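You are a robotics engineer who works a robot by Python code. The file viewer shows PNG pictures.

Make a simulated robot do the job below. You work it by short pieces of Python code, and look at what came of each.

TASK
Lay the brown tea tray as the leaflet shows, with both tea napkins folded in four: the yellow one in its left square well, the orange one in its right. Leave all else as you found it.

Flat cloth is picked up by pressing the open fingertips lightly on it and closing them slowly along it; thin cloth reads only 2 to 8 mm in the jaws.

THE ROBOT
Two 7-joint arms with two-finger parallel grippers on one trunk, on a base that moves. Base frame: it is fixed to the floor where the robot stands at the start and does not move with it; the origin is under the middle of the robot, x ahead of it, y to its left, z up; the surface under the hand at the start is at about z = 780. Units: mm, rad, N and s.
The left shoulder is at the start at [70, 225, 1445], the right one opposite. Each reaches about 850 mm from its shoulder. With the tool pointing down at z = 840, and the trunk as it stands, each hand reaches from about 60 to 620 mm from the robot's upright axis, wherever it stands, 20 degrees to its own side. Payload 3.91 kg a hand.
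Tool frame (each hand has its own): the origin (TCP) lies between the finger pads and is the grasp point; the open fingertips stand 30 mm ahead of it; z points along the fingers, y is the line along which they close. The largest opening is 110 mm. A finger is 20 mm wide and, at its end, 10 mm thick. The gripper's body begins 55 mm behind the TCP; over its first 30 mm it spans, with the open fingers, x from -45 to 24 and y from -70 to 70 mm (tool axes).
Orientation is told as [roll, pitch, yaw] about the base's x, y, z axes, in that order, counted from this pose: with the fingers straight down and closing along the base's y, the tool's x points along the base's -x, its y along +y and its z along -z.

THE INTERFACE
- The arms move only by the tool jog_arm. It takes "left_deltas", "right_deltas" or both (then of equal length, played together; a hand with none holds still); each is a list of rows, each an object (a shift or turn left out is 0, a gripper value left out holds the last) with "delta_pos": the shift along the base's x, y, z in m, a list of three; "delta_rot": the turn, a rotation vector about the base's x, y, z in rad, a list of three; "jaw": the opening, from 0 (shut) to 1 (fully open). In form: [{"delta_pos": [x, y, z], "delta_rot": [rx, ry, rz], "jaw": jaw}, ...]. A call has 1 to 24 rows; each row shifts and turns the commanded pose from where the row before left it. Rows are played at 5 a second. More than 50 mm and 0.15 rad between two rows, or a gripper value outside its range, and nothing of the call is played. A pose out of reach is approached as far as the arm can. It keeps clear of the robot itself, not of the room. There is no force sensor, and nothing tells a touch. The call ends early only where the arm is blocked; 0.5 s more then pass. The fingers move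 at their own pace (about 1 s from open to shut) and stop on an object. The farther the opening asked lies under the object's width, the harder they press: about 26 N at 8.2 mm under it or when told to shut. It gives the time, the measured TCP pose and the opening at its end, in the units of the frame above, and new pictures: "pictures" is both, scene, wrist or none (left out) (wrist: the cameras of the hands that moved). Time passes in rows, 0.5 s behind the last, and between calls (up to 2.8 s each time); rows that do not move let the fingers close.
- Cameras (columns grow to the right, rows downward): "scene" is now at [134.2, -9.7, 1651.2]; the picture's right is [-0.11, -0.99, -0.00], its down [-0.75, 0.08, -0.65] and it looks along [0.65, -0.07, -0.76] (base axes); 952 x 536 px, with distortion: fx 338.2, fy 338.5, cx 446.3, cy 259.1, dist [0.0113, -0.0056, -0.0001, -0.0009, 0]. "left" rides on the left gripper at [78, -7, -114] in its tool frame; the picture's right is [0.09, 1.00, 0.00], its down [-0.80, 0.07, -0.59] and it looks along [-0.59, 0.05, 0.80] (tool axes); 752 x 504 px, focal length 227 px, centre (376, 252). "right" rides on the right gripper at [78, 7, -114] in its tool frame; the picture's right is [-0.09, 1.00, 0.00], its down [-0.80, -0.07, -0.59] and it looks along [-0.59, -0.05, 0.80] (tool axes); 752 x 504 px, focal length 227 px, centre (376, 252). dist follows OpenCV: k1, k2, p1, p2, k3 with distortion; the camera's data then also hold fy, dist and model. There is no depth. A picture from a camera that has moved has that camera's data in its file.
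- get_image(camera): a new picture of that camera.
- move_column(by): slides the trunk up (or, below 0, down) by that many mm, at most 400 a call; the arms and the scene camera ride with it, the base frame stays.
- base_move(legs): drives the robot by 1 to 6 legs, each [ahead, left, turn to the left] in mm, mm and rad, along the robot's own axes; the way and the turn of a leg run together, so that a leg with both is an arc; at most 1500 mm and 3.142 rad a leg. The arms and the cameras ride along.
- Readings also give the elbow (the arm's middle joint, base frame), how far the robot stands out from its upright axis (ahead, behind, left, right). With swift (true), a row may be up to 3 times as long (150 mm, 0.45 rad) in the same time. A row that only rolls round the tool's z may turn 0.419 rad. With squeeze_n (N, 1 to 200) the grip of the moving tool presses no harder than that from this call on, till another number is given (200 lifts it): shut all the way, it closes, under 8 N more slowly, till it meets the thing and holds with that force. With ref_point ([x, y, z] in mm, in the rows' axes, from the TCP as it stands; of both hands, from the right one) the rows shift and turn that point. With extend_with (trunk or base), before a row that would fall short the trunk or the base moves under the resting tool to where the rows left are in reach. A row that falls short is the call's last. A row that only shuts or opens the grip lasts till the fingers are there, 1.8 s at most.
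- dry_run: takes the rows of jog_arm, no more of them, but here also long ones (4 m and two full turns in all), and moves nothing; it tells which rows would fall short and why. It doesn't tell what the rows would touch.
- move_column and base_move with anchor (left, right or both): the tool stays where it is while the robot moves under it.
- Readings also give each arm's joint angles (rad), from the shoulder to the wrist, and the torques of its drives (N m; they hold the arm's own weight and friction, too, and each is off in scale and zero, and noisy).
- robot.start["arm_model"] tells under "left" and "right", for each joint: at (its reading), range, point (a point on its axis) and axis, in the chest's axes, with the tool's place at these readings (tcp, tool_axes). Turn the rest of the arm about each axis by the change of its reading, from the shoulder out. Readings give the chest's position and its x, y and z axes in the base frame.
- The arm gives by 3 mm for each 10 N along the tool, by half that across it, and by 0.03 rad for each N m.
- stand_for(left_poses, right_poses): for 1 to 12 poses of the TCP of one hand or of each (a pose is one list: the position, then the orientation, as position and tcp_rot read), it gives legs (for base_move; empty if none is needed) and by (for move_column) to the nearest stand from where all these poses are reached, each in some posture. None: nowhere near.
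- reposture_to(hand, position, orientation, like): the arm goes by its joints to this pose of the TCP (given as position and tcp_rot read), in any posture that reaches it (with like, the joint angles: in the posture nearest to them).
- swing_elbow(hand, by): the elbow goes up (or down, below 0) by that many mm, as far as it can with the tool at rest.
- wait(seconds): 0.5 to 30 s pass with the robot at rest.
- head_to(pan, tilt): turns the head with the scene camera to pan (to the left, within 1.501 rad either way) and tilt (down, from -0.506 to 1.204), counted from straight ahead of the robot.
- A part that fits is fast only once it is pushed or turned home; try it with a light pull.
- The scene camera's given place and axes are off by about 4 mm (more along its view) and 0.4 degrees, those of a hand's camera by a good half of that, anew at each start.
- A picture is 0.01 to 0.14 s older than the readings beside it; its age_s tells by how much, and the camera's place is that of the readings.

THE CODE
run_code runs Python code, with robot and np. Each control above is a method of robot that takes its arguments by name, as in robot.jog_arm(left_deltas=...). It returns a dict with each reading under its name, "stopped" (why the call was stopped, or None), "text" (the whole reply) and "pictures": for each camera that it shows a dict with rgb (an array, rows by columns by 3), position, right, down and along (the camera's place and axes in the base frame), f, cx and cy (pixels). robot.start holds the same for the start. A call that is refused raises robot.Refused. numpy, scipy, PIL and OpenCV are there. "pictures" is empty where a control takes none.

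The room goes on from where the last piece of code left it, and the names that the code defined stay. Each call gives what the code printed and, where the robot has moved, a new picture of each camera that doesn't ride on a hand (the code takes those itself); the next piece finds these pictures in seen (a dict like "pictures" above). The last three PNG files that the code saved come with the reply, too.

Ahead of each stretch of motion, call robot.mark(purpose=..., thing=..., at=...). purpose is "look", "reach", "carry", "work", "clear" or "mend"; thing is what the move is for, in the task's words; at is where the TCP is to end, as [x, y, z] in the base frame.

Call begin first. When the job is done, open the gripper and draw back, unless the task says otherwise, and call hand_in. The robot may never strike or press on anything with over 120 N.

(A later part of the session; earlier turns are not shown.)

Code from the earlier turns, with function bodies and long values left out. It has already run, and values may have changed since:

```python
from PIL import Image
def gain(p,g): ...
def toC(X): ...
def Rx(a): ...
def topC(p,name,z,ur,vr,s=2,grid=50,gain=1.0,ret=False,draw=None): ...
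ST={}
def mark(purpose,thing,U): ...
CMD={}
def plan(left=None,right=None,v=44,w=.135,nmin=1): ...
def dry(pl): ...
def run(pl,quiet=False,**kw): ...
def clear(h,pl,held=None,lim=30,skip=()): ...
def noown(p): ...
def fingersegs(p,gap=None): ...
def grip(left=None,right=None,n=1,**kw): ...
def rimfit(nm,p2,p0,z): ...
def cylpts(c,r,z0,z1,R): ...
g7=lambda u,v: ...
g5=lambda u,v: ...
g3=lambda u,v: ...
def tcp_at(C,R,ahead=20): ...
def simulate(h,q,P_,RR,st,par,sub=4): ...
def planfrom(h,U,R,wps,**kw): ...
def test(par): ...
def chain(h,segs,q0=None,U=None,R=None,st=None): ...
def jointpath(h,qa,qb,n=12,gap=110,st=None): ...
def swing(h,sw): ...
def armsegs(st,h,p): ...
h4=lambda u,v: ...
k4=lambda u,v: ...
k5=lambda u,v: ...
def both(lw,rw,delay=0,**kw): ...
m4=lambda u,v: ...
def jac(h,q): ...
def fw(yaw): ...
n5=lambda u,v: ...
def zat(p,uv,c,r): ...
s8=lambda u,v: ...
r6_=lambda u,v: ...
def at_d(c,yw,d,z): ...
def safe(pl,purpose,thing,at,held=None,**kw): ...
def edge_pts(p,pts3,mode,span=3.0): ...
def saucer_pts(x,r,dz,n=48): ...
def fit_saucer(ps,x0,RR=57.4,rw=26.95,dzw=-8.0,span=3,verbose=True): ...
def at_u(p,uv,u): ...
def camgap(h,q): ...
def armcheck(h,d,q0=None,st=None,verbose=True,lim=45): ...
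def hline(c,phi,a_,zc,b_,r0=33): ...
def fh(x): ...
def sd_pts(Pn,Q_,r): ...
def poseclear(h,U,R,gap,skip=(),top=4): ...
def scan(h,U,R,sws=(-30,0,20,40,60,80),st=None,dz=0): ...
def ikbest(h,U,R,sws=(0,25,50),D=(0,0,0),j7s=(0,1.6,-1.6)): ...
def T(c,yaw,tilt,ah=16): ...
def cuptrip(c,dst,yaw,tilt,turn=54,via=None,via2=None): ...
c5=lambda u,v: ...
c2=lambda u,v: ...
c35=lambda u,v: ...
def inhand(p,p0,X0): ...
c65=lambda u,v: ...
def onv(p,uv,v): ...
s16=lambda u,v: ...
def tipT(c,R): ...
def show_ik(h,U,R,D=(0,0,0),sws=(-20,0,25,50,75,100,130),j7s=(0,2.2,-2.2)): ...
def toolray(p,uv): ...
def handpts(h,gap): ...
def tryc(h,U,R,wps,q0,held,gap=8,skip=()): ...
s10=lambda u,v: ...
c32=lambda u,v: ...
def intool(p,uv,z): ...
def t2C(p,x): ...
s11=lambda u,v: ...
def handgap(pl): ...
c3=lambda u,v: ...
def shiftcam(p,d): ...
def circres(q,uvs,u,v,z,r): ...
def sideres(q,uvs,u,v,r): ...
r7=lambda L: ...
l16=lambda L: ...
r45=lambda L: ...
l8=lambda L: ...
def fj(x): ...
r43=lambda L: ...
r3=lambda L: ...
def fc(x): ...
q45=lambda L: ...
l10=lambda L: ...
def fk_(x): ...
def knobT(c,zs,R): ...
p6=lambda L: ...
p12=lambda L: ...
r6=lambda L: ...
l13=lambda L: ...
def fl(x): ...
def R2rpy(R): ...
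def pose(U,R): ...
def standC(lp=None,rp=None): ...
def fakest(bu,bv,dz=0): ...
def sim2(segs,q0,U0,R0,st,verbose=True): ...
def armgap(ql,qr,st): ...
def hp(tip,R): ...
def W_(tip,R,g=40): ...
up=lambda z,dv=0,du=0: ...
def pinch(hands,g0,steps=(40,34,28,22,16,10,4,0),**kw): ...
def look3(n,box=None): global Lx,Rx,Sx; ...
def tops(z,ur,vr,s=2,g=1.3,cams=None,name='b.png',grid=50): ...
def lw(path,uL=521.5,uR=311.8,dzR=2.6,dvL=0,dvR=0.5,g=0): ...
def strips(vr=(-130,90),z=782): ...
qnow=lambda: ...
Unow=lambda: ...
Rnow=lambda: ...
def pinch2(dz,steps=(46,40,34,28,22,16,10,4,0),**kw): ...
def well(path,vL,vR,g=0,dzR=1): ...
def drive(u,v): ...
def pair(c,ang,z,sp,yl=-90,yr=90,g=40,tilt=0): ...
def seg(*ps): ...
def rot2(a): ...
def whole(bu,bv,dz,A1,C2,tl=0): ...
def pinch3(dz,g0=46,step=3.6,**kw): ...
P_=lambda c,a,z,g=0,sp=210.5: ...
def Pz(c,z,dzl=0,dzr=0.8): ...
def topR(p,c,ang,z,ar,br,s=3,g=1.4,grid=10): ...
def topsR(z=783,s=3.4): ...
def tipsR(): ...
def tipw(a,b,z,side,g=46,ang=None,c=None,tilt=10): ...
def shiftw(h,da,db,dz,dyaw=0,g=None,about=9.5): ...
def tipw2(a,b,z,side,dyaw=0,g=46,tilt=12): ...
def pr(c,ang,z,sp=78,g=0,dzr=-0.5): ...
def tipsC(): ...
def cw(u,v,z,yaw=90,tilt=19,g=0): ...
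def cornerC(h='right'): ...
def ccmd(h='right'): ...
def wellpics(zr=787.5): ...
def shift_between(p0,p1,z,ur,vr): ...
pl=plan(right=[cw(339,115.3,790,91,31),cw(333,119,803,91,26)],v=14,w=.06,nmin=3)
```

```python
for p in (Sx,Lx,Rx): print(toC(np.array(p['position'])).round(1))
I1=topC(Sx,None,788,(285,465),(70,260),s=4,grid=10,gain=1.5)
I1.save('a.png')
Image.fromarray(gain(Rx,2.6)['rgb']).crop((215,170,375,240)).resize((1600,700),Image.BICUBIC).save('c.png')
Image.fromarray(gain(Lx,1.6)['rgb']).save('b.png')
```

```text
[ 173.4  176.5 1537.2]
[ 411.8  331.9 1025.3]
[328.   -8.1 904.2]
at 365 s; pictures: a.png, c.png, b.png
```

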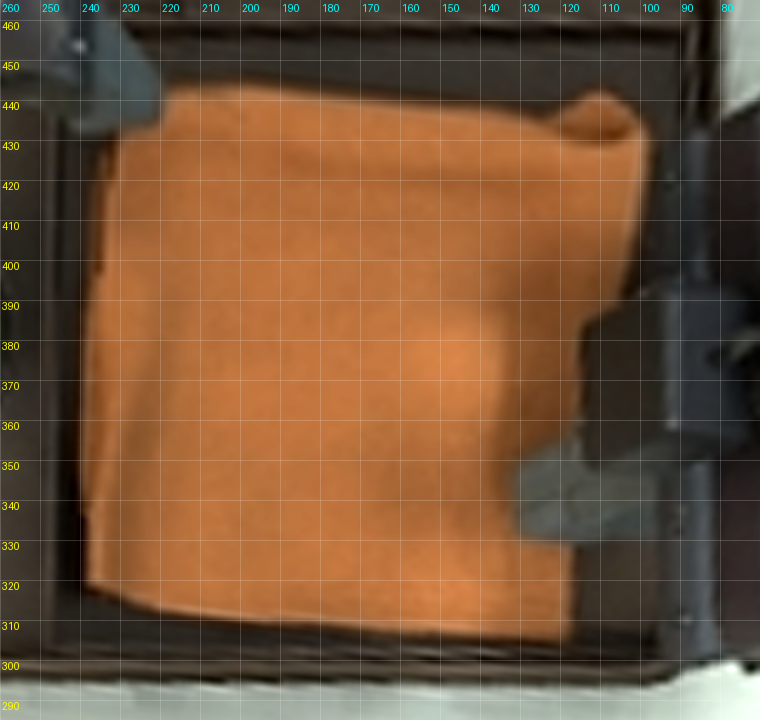

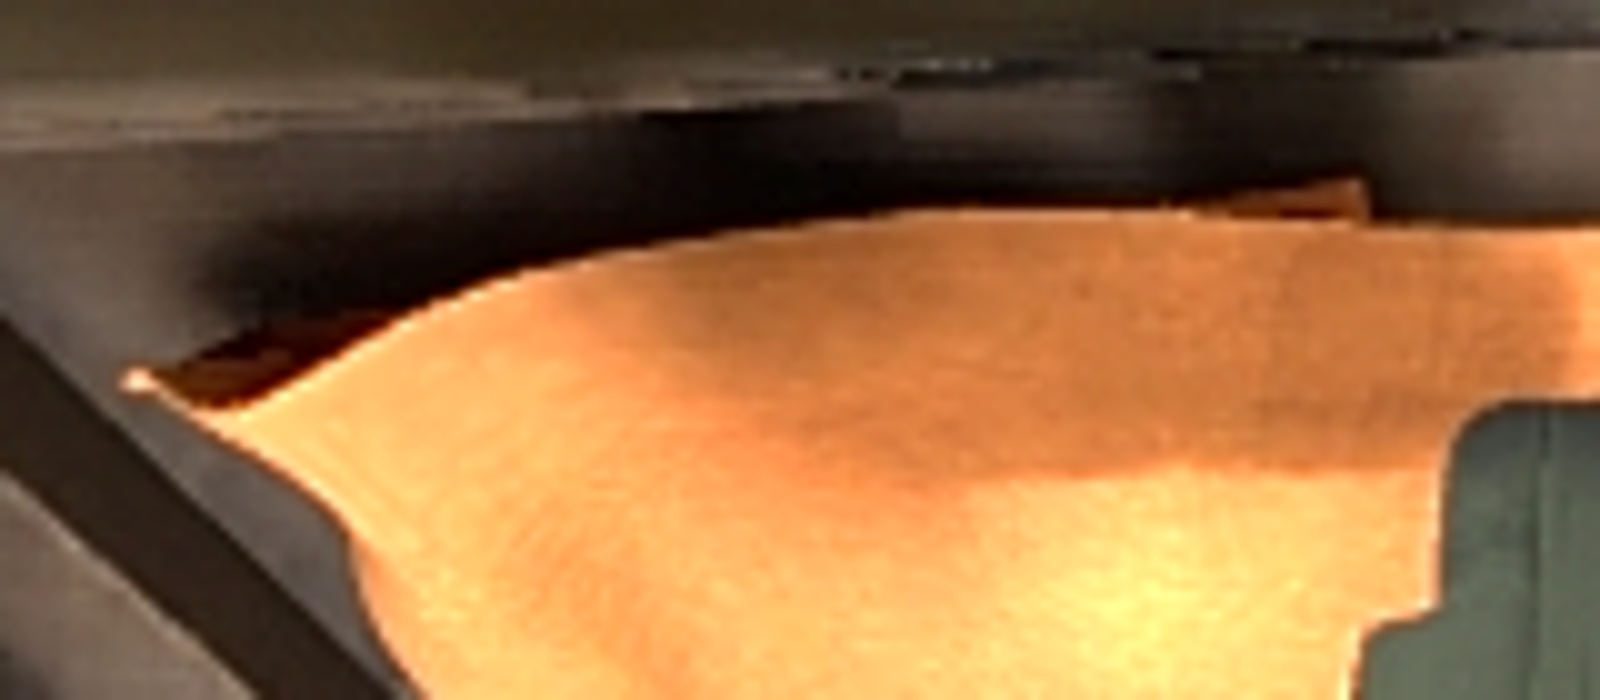

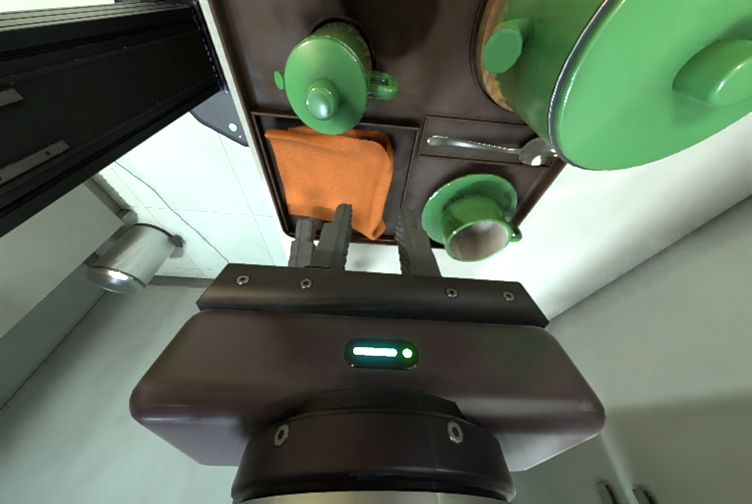

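```python
print(CMD['left'][0]-toC(ST['left_position']))
for tl in (18,22,26):
    pl=plan(left=[cw(345,195,860,-90,tl-2,8),cw(313.5,174,812,-90,tl),cw(313.5,174,797,-90,tl)],right=[cw(358,112,800,91,32)],v=36,w=.1,nmin=5)
    print('tilt',tl)
    for h in pl: clear(h,pl); armcheck(h,pl[h])
    print(handgap(pl)); dry(pl)
    pl=plan(left=[cw(345,195,860,-90,tl-2,8),cw(313.5,174,812,-90,tl),cw(313.5,174,787,-90,tl),cw(313.5,194,787,-90,tl)],right=[cw(358,112,800,91,32),cw(358,117,787,91,32),cw(330,121,787,91,32)],v=36,w=.1,nmin=5)
    for h in pl: clear(h,pl)
    print(handgap(pl)); dry(pl)
```

```text
[ 0.62014127 -0.03702187  1.08053954]
tilt 18
left clearances [(('finger', 'tray'), (13.1, 7.0)), (('finger', 'counter'), (17.1, 7.0))]
left maxerr 0.0 margins [1.58 0.84 0.56 0.53 0.44 1.51 1.69] maxstep 0.08 swivel [101, 101, 99, 97, 94, 91, 90, 90] end [ 1.1   0.44 -2.01  1.86 -0.7  -0.49  1.18] []
   camgap [89, 89, 88, 86, 83, 80, 77, 76]
right clearances [(('finger', 'tray'), (16.0, 7.0)), (('finger', 'counter'), (20.0, 7.0))]
right maxerr 0.0 margins [1.84 1.2  0.5  0.54 0.99 1.71 2.17] maxstep 0.03 swivel [99, 100, 101, 101, 102, 103, 103, 104] end [ 1.12  0.84 -2.06  1.86 -0.4  -0.11  0.75] []
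   camgap [74, 76, 77, 78, 79, 81, 82, 82]
[84, 79, 72, 65, 59, 43, 35, 36]
7 rows; every row is in reach
left clearances [(('finger', 'tray'), (3.1, 7.1)), (('finger', 'counter'), (7.1, 7.1)), (('body', 'cream2'), (27.5, 8.0))]
right clearances [(('finger', 'tray'), (3.0, 8.0)), (('finger', 'counter'), (7.0, 8.0))]
[84, 81, 78, 74, 65, 49, 27, 32, 40]
8 rows; every row is in reach
tilt 22
left clearances [(('finger', 'tray'), (13.1, 7.0)), (('finger', 'counter'), (17.1, 7.0))]
left maxerr 0.0 margins [1.58 0.91 0.56 0.51 0.44 1.54 1.74] maxstep 0.09 swivel [101, 101, 99, 96, 93, 90, 89, 89] end [ 1.07  0.51 -2.01  1.88 -0.61 -0.47  1.08] []
   camgap [89, 89, 87, 84, 80, 76, 74, 74]
right clearances [(('finger', 'tray'), (16.0, 7.0)), (('finger', 'counter'), (20.0, 7.0))]
right maxerr 0.0 margins [1.84 1.2  0.5  0.54 0.99 1.71 2.17] maxstep 0.03 swivel [99, 100, 101, 101, 102, 103, 103, 104] end [ 1.12  0.84 -2.06  1.86 -0.4  -0.11  0.75] []
   camgap [74, 76, 77, 78, 79, 81, 82, 82]
[84, 79, 72, 66, 60, 45, 39, 41]
7 rows; every row is in reach
left clearances [(('finger', 'tray'), (3.1, 8.0)), (('finger', 'counter'), (7.1, 8.0)), (('body', 'cream2'), (20.9, 8.0))]
right clearances [(('finger', 'tray'), (3.0, 8.0)), (('finger', 'counter'), (7.0, 8.0))]
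[84, 81, 78, 74, 65, 51, 28, 32, 41]
8 rows; every row is in reach
tilt 26
left clearances [(('finger', 'tray'), (13.1, 7.0)), (('finger', 'counter'), (17.1, 7.0))]
left maxerr 0.0 margins [1.58 0.97 0.56 0.5  0.44 1.57 1.74] maxstep 0.12 swivel [101, 101, 98, 95, 92, 89, 88, 88] end [ 1.04  0.57 -2.    1.89 -0.51 -0.43  0.98] []
   camgap [89, 88, 87, 83, 78, 74, 73, 72]
right clearances [(('finger', 'tray'), (16.0, 7.0)), (('finger', 'counter'), (20.0, 7.0))]
right maxerr 0.0 margins [1.84 1.2  0.5  0.54 0.99 1.71 2.17] maxstep 0.03 swivel [99, 100, 101, 101, 102, 103, 103, 104] end [ 1.12  0.84 -2.06  1.86 -0.4  -0.11  0.75] []
   camgap [74, 76, 77, 78, 79, 81, 82, 82]
[84, 80, 73, 66, 61, 46, 40, 41]
7 rows; every row is in reach
left clearances [(('finger', 'tray'), (3.1, 8.0)), (('finger', 'counter'), (7.1, 8.0)), (('body', 'cream2'), (14.3, 8.0))]
right clearances [(('finger', 'tray'), (3.0, 8.0)), (('finger', 'counter'), (7.0, 8.0))]
[84, 81, 79, 74, 66, 52, 29, 33, 42]
8 rows; every row is in reach
at 365 s; pictures: scene
```

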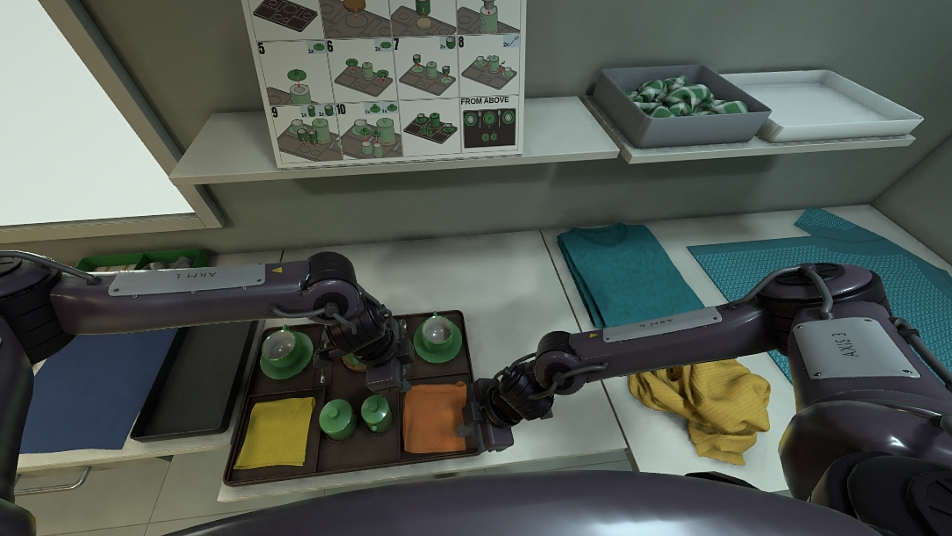

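```python
pl=plan(left=[cw(345,197,860,-90,20,6),cw(314.5,177,812,-90,22),cw(314.5,176,797,-90,22)],right=[cw(358,112,800,91,32)],v=34,w=.1,nmin=6)
print(handgap(pl))
safe(pl,'reach','orange napkin',list(pl['left']['P'][-1]))
print(cornerC('left'),cornerC())
look3(2,(380,350,520,480))
I1=topC(Rx,None,787.5,(285,465),(70,260),s=4,grid=10,gain=1.8); I2=topC(Lx,None,787.5,(285,465),(70,260),s=4,grid=10,gain=1.6)
I=Image.new('RGB',(1520,720)); I.paste(I2,(0,0)); I.paste(I1,(760,0)); I.save('b.png')
```

```text
[84, 80, 73, 67, 62, 47, 41, 42]
left clearances [(('finger', 'tray'), (13.1, 7.0)), (('finger', 'counter'), (17.1, 7.0))]
left maxerr 0.0 margins [1.58 0.92 0.56 0.51 0.44 1.54 1.74] maxstep 0.09 swivel [101, 101, 99, 96, 93, 90, 89, 89] end [ 1.07  0.52 -2.    1.88 -0.61 -0.46  1.08] []
   camgap [89, 89, 87, 84, 80, 76, 74, 73]
right clearances [(('finger', 'tray'), (16.0, 7.0)), (('finger', 'counter'), (20.0, 7.0))]
right maxerr 0.0 margins [1.84 1.2  0.5  0.54 0.99 1.71 2.17] maxstep 0.03 swivel [99, 100, 101, 101, 102, 103, 103, 104] end [ 1.12  0.84 -2.06  1.86 -0.4  -0.11  0.75] []
   camgap [74, 76, 77, 78, 79, 81, 82, 82]
7 rows; every row is in reach
err {'left': (array([ 0.3, -0.4, -1.2]), array([ 0.06,  0.11, -0.23])), 'right': (array([ 0.2, -4.5,  1.1]), array([ 0.09, -0.14,  0.06]))}
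left C [314.8 178.1 827.5] z [-0.003 -0.374 -0.928] y [ 1.    -0.004 -0.002] gap 0.1 q [ 1.07  0.52 -2.    1.89 -0.6  -0.47  1.07] elb [ 343.  542. 1194.]
right C [358.3  99.5 831.8] z [-0.008  0.531 -0.847] y [-1.    -0.018 -0.003] gap 0.0 q [ 1.14  0.86 -2.08  1.88 -0.39 -0.12  0.74] elb [ 294. -253. 1233.]
base [ 36.8 183.    0. ] -0.5 chest z 1330.4 t 366.9 stopped None
[314.7 175.6 795.8] [358.2 107.6 801.1]
at 367 s; pictures: scene, c.png, a.png, b.png
```

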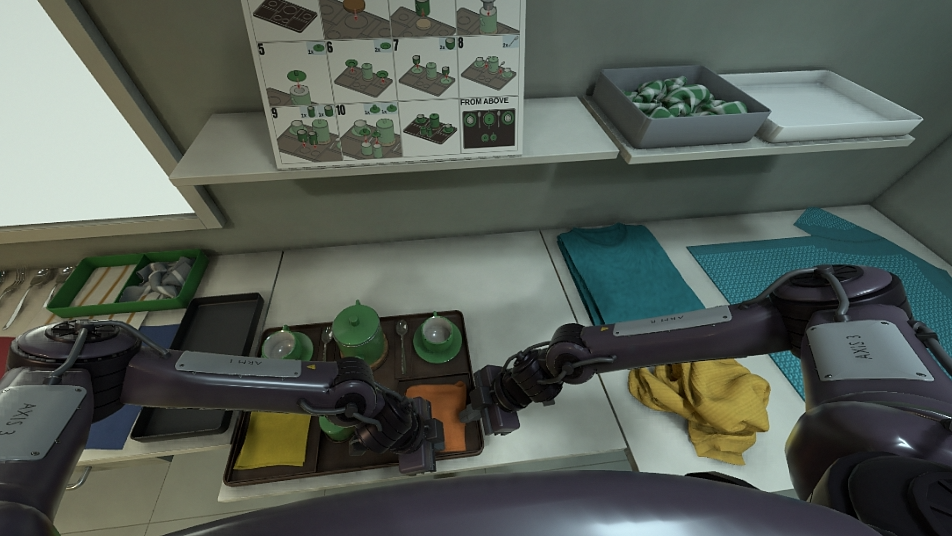

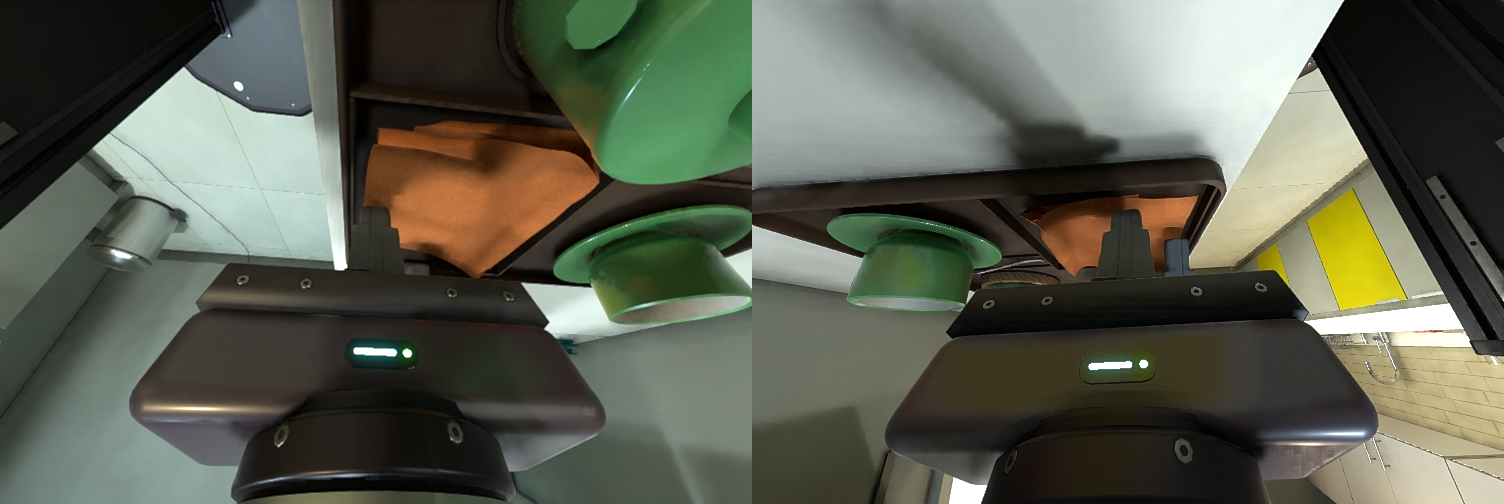

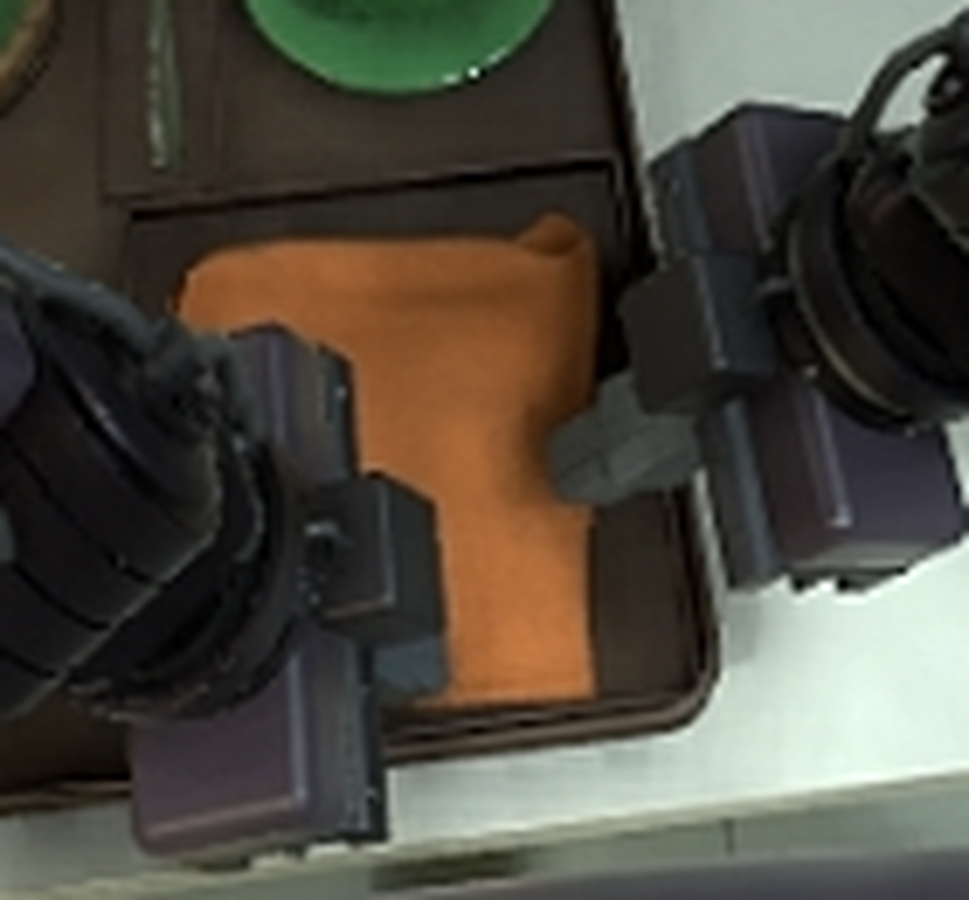

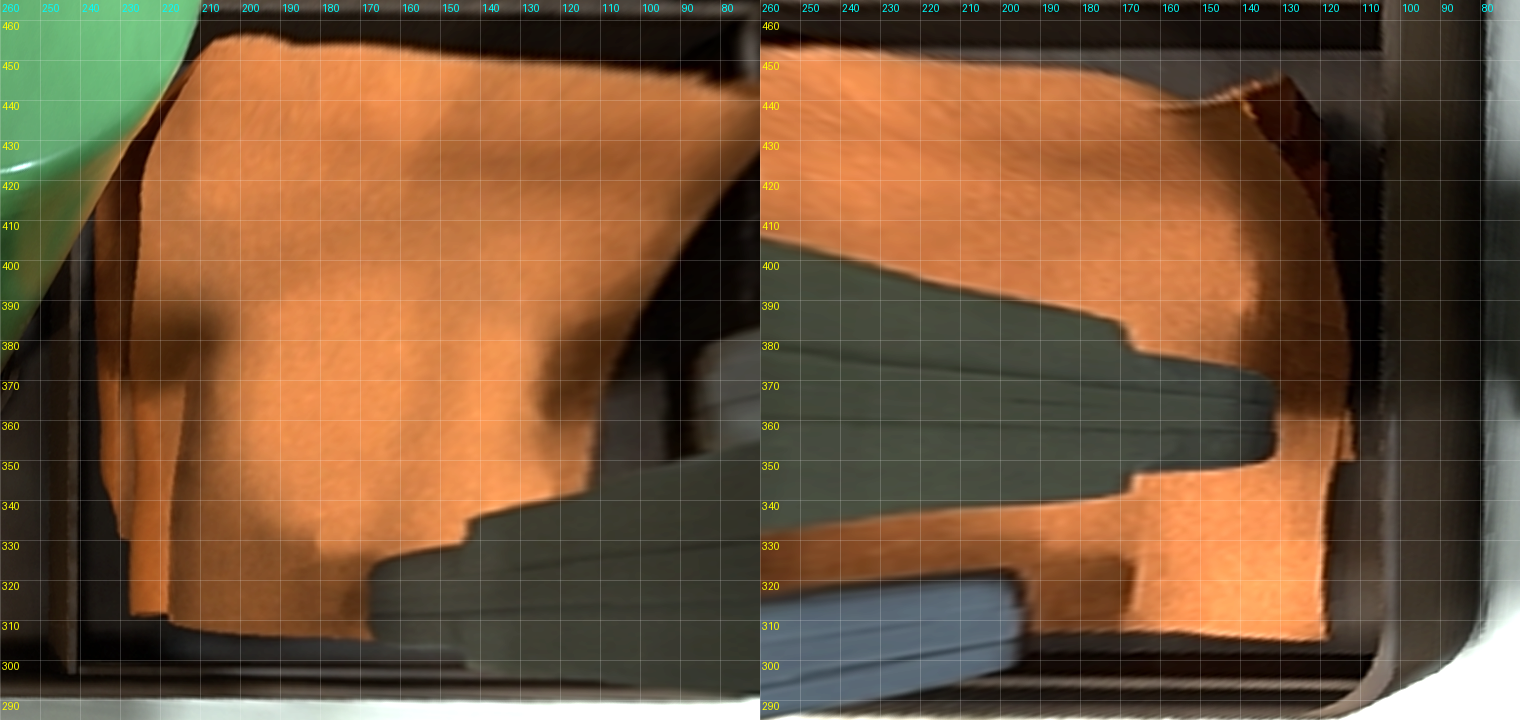

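```python
pl=plan(left=[cw(315,176,785.5,-90,22)],v=8,nmin=3)
mark('work','orange napkin',list(cw(315,194,785.5,-90,22)[0]))
run(pl,quiet=True); print(cornerC('left'))
pl=plan(left=[cw(315,195,785.5,-90,22)],v=5,nmin=5)
run(pl); print(cornerC('left'),cornerC())
def wp2():
    I1=topC(Rx,None,787.5,(285,465),(70,260),s=4,grid=10,gain=1.8); I2=topC(Lx,None,787.5,(285,465),(70,260),s=4,grid=10,gain=1.6)
    I=Image.new('RGB',(1520,720)); I.paste(I2,(0,0)); I.paste(I1,(760,0)); I.save('b.png')
    Image.fromarray(gain(Rx,2.0)['rgb']).crop((255,165,495,285)).resize((1560,780),Image.BICUBIC).save('c.png')
look3(3,(380,350,520,480)); wp2()
```

```text
[313.9 175.5 788.5]
err {'left': (array([-0.1, -3.9,  1.7]), array([-0.23,  0.21, -0.16]))}
left C [314.9 193.6 818.9] z [-0.005 -0.378 -0.926] y [ 1.    -0.003 -0.004] gap 0.1 q [ 1.05  0.57 -2.02  1.89 -0.56 -0.45  1.01] elb [ 335.  554. 1194.]
right C [356.7 100.4 832. ] z [-0.008  0.531 -0.847] y [-1.    -0.018 -0.003] gap 0.0 q [ 1.14  0.86 -2.08  1.88 -0.39 -0.12  0.74] elb [ 295. -255. 1236.]
base [ 36.8 183.    0. ] -0.5 chest z 1330.2 t 369.0 stopped None
[314.8 190.9 787.3] [356.6 108.4 801.3]
at 369 s; pictures: scene, a.png, b.png, c.png
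```

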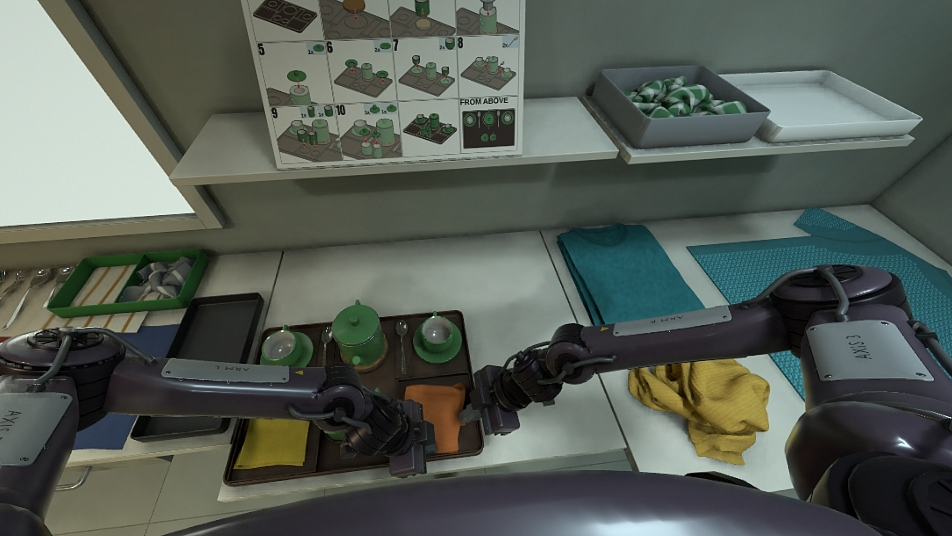

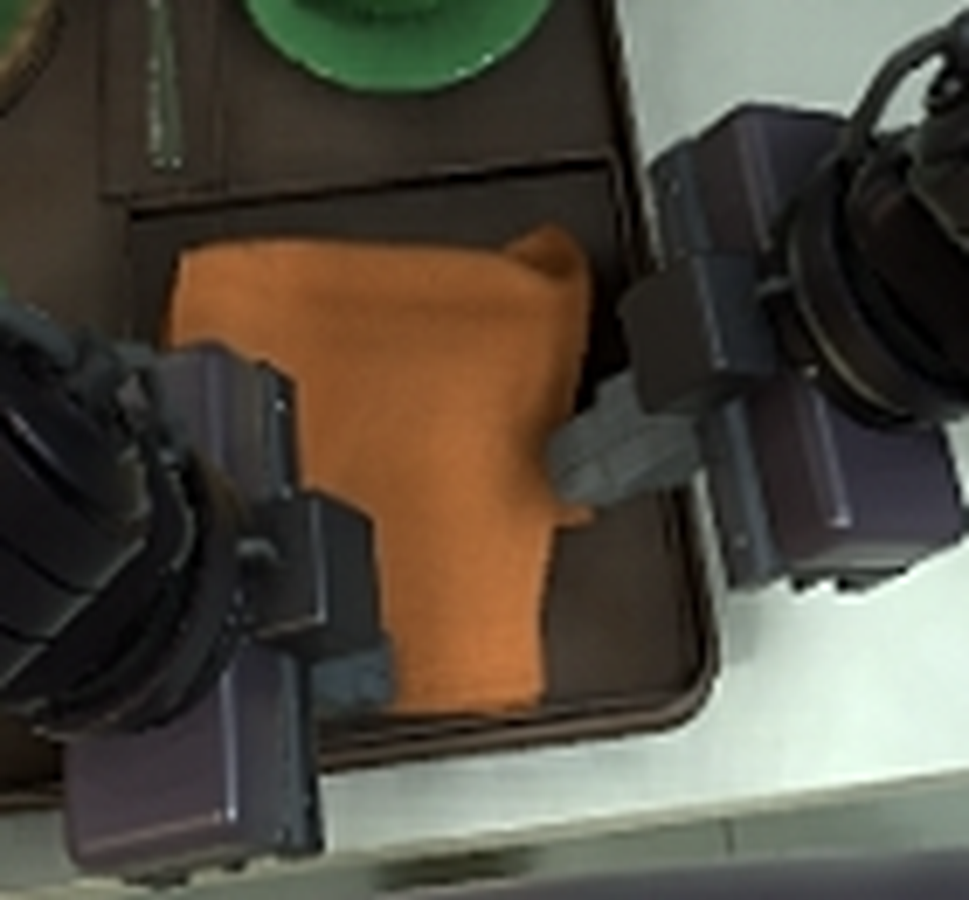

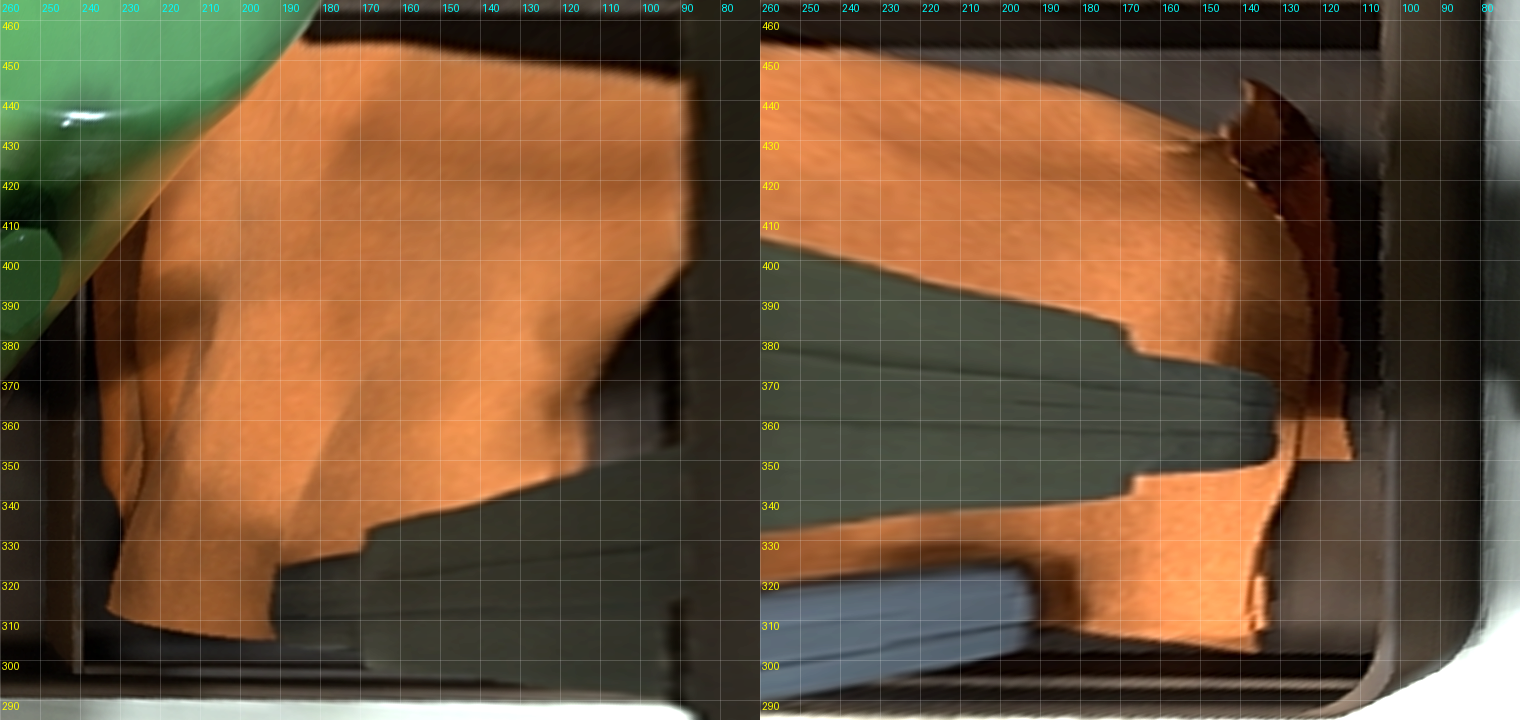

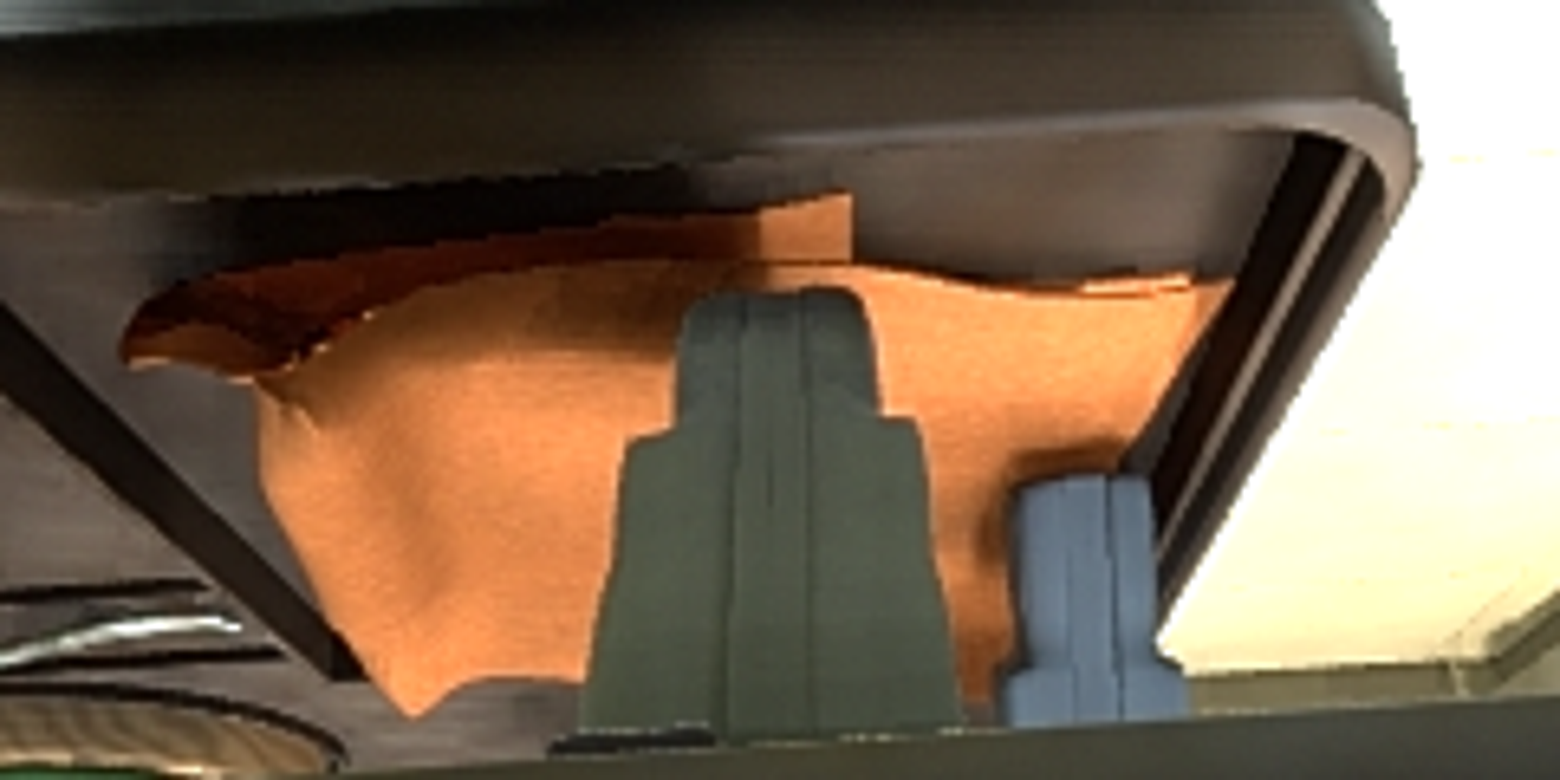

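```python
pl=plan(right=[cw(359,119.5,790,91,32),cw(359,119.5,783.6,91,32)],v=8,nmin=3)
mark('reach','orange napkin',list(pl['right']['P'][-1]))
run(pl); print(cornerC('left'),cornerC())
look3(4); wp2()
```

```text
err {'right': (array([-1.5, -3.6,  3.1]), array([ 0.32, -0.19,  0.14]))}
left C [314.7 193.9 818.9] z [-0.003 -0.378 -0.926] y [ 1.    -0.002 -0.002] gap 0.1 q [ 1.05  0.57 -2.02  1.88 -0.56 -0.45  1.01] elb [ 337.  553. 1194.]
right C [357.7 107.9 817.4] z [-0.008  0.535 -0.845] y [-1.    -0.02  -0.003] gap 0.0 q [ 1.1   0.81 -2.08  1.83 -0.36 -0.12  0.74] elb [ 299. -247. 1222.]
base [ 36.8 183.    0. ] -0.5 chest z 1331.1 t 370.2 stopped None
[314.7 191.2 787.3] [357.6 116.1 786.7]
at 370 s; pictures: scene, b.png, c.png
```

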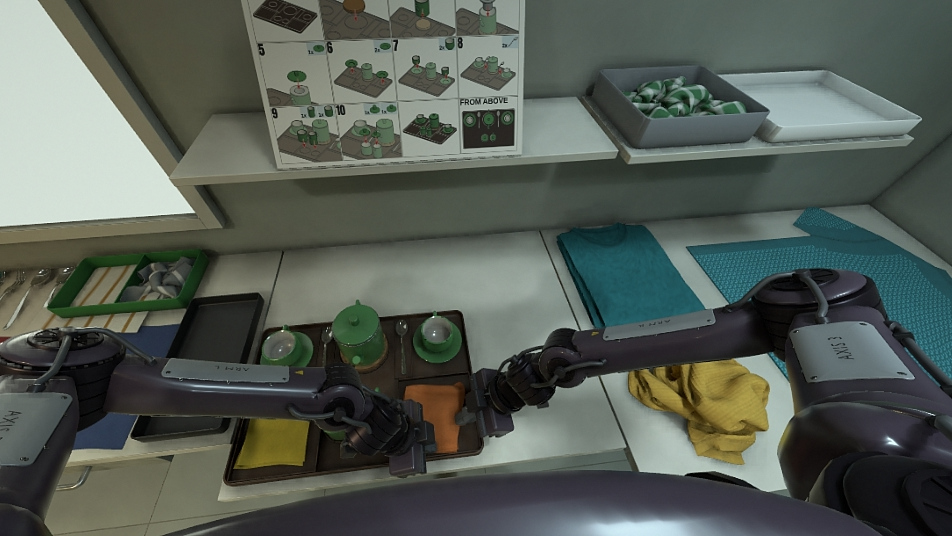

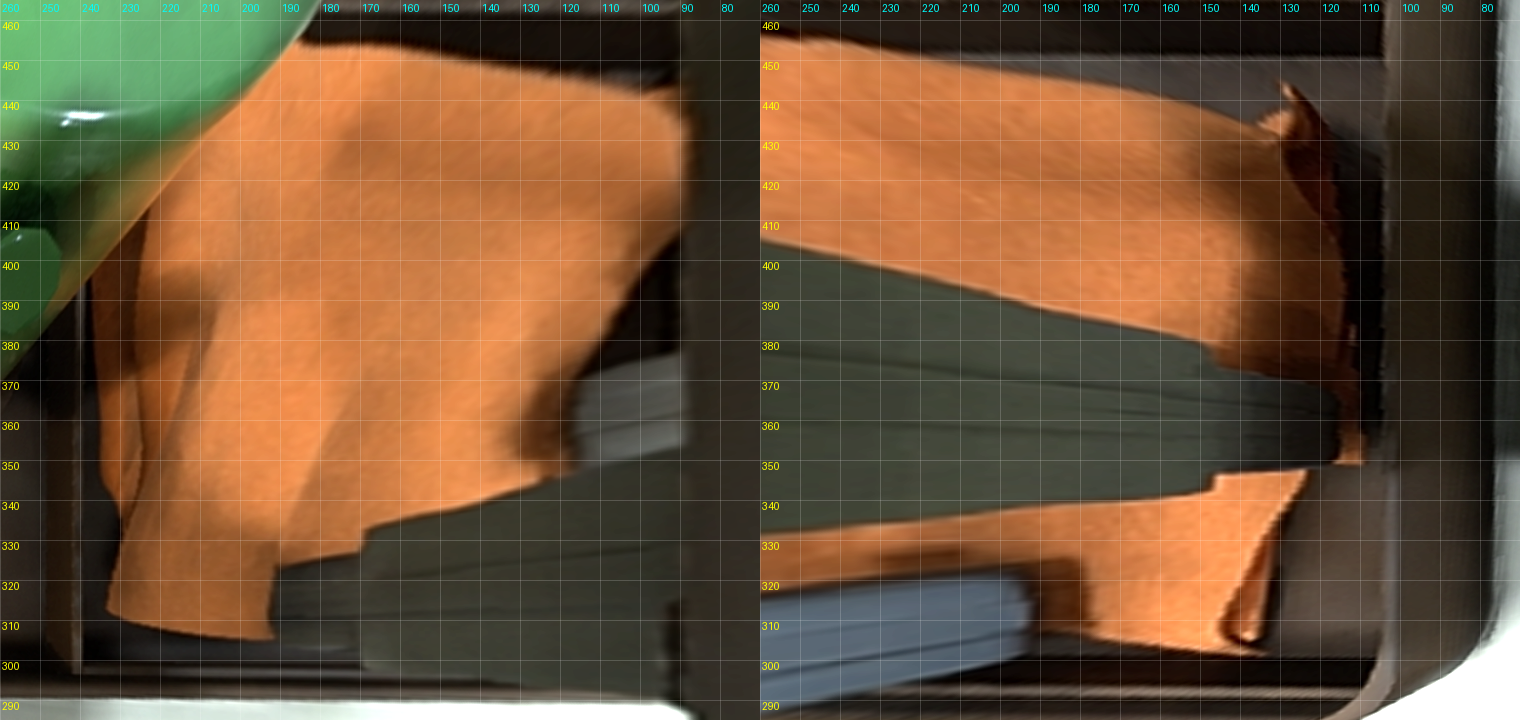

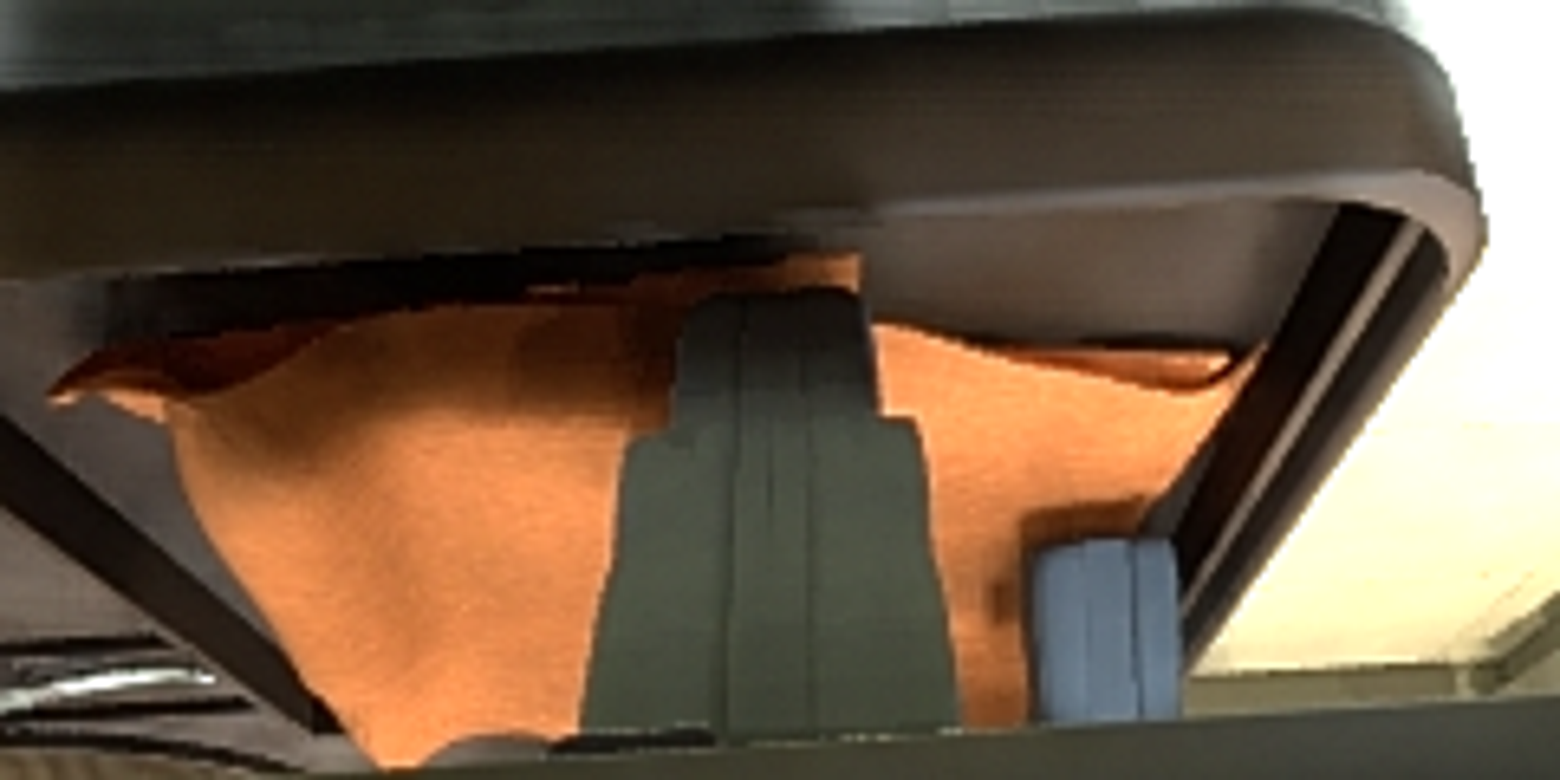

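```python
pl=plan(left=[cw(316,200,785.5,-90,22)],right=[cw(346,119,783.6,91,34)],v=4,nmin=4)
print(handgap(pl)); clear('left',pl)
mark('work','orange napkin',list(pl['right']['P'][-1]))
run(pl); print(cornerC('left'),cornerC())
look3(5,(380,350,520,480)); wp2()
```

```text
[52, 52, 52, 52, 52, 53]
left clearances [(('finger', 'tray'), (1.6, 5.0)), (('finger', 'counter'), (5.6, 5.0)), (('body', 'cream2'), (14.4, 5.0))]
err {'left': (array([-0.5, -3.5,  3.5]), array([-0.35,  0.32, -0.21])), 'right': (array([ 3.8, -1.8,  3.3]), array([ 0.51, -0.7 , -0.16]))}
left C [315.5 199.  820.7] z [-0.007 -0.38  -0.925] y [ 1.    -0.004 -0.006] gap 0.1 q [ 1.06  0.59 -2.03  1.89 -0.55 -0.44  1.  ] elb [ 335.  560. 1196.]
right C [349.9 108.1 817.3] z [ 0.002  0.566 -0.824] y [-1.    -0.015 -0.012] gap 0.0 q [ 1.07  0.84 -2.08  1.85 -0.31 -0.1   0.7 ] elb [ 292. -255. 1222.]
base [ 36.9 183.    0. ] -0.5 chest z 1332.4 t 371.7 stopped None
[315.4 196.3 789.1] [350.2 117.4 786.9]
at 372 s; pictures: scene, a.png, b.png, c.png
```

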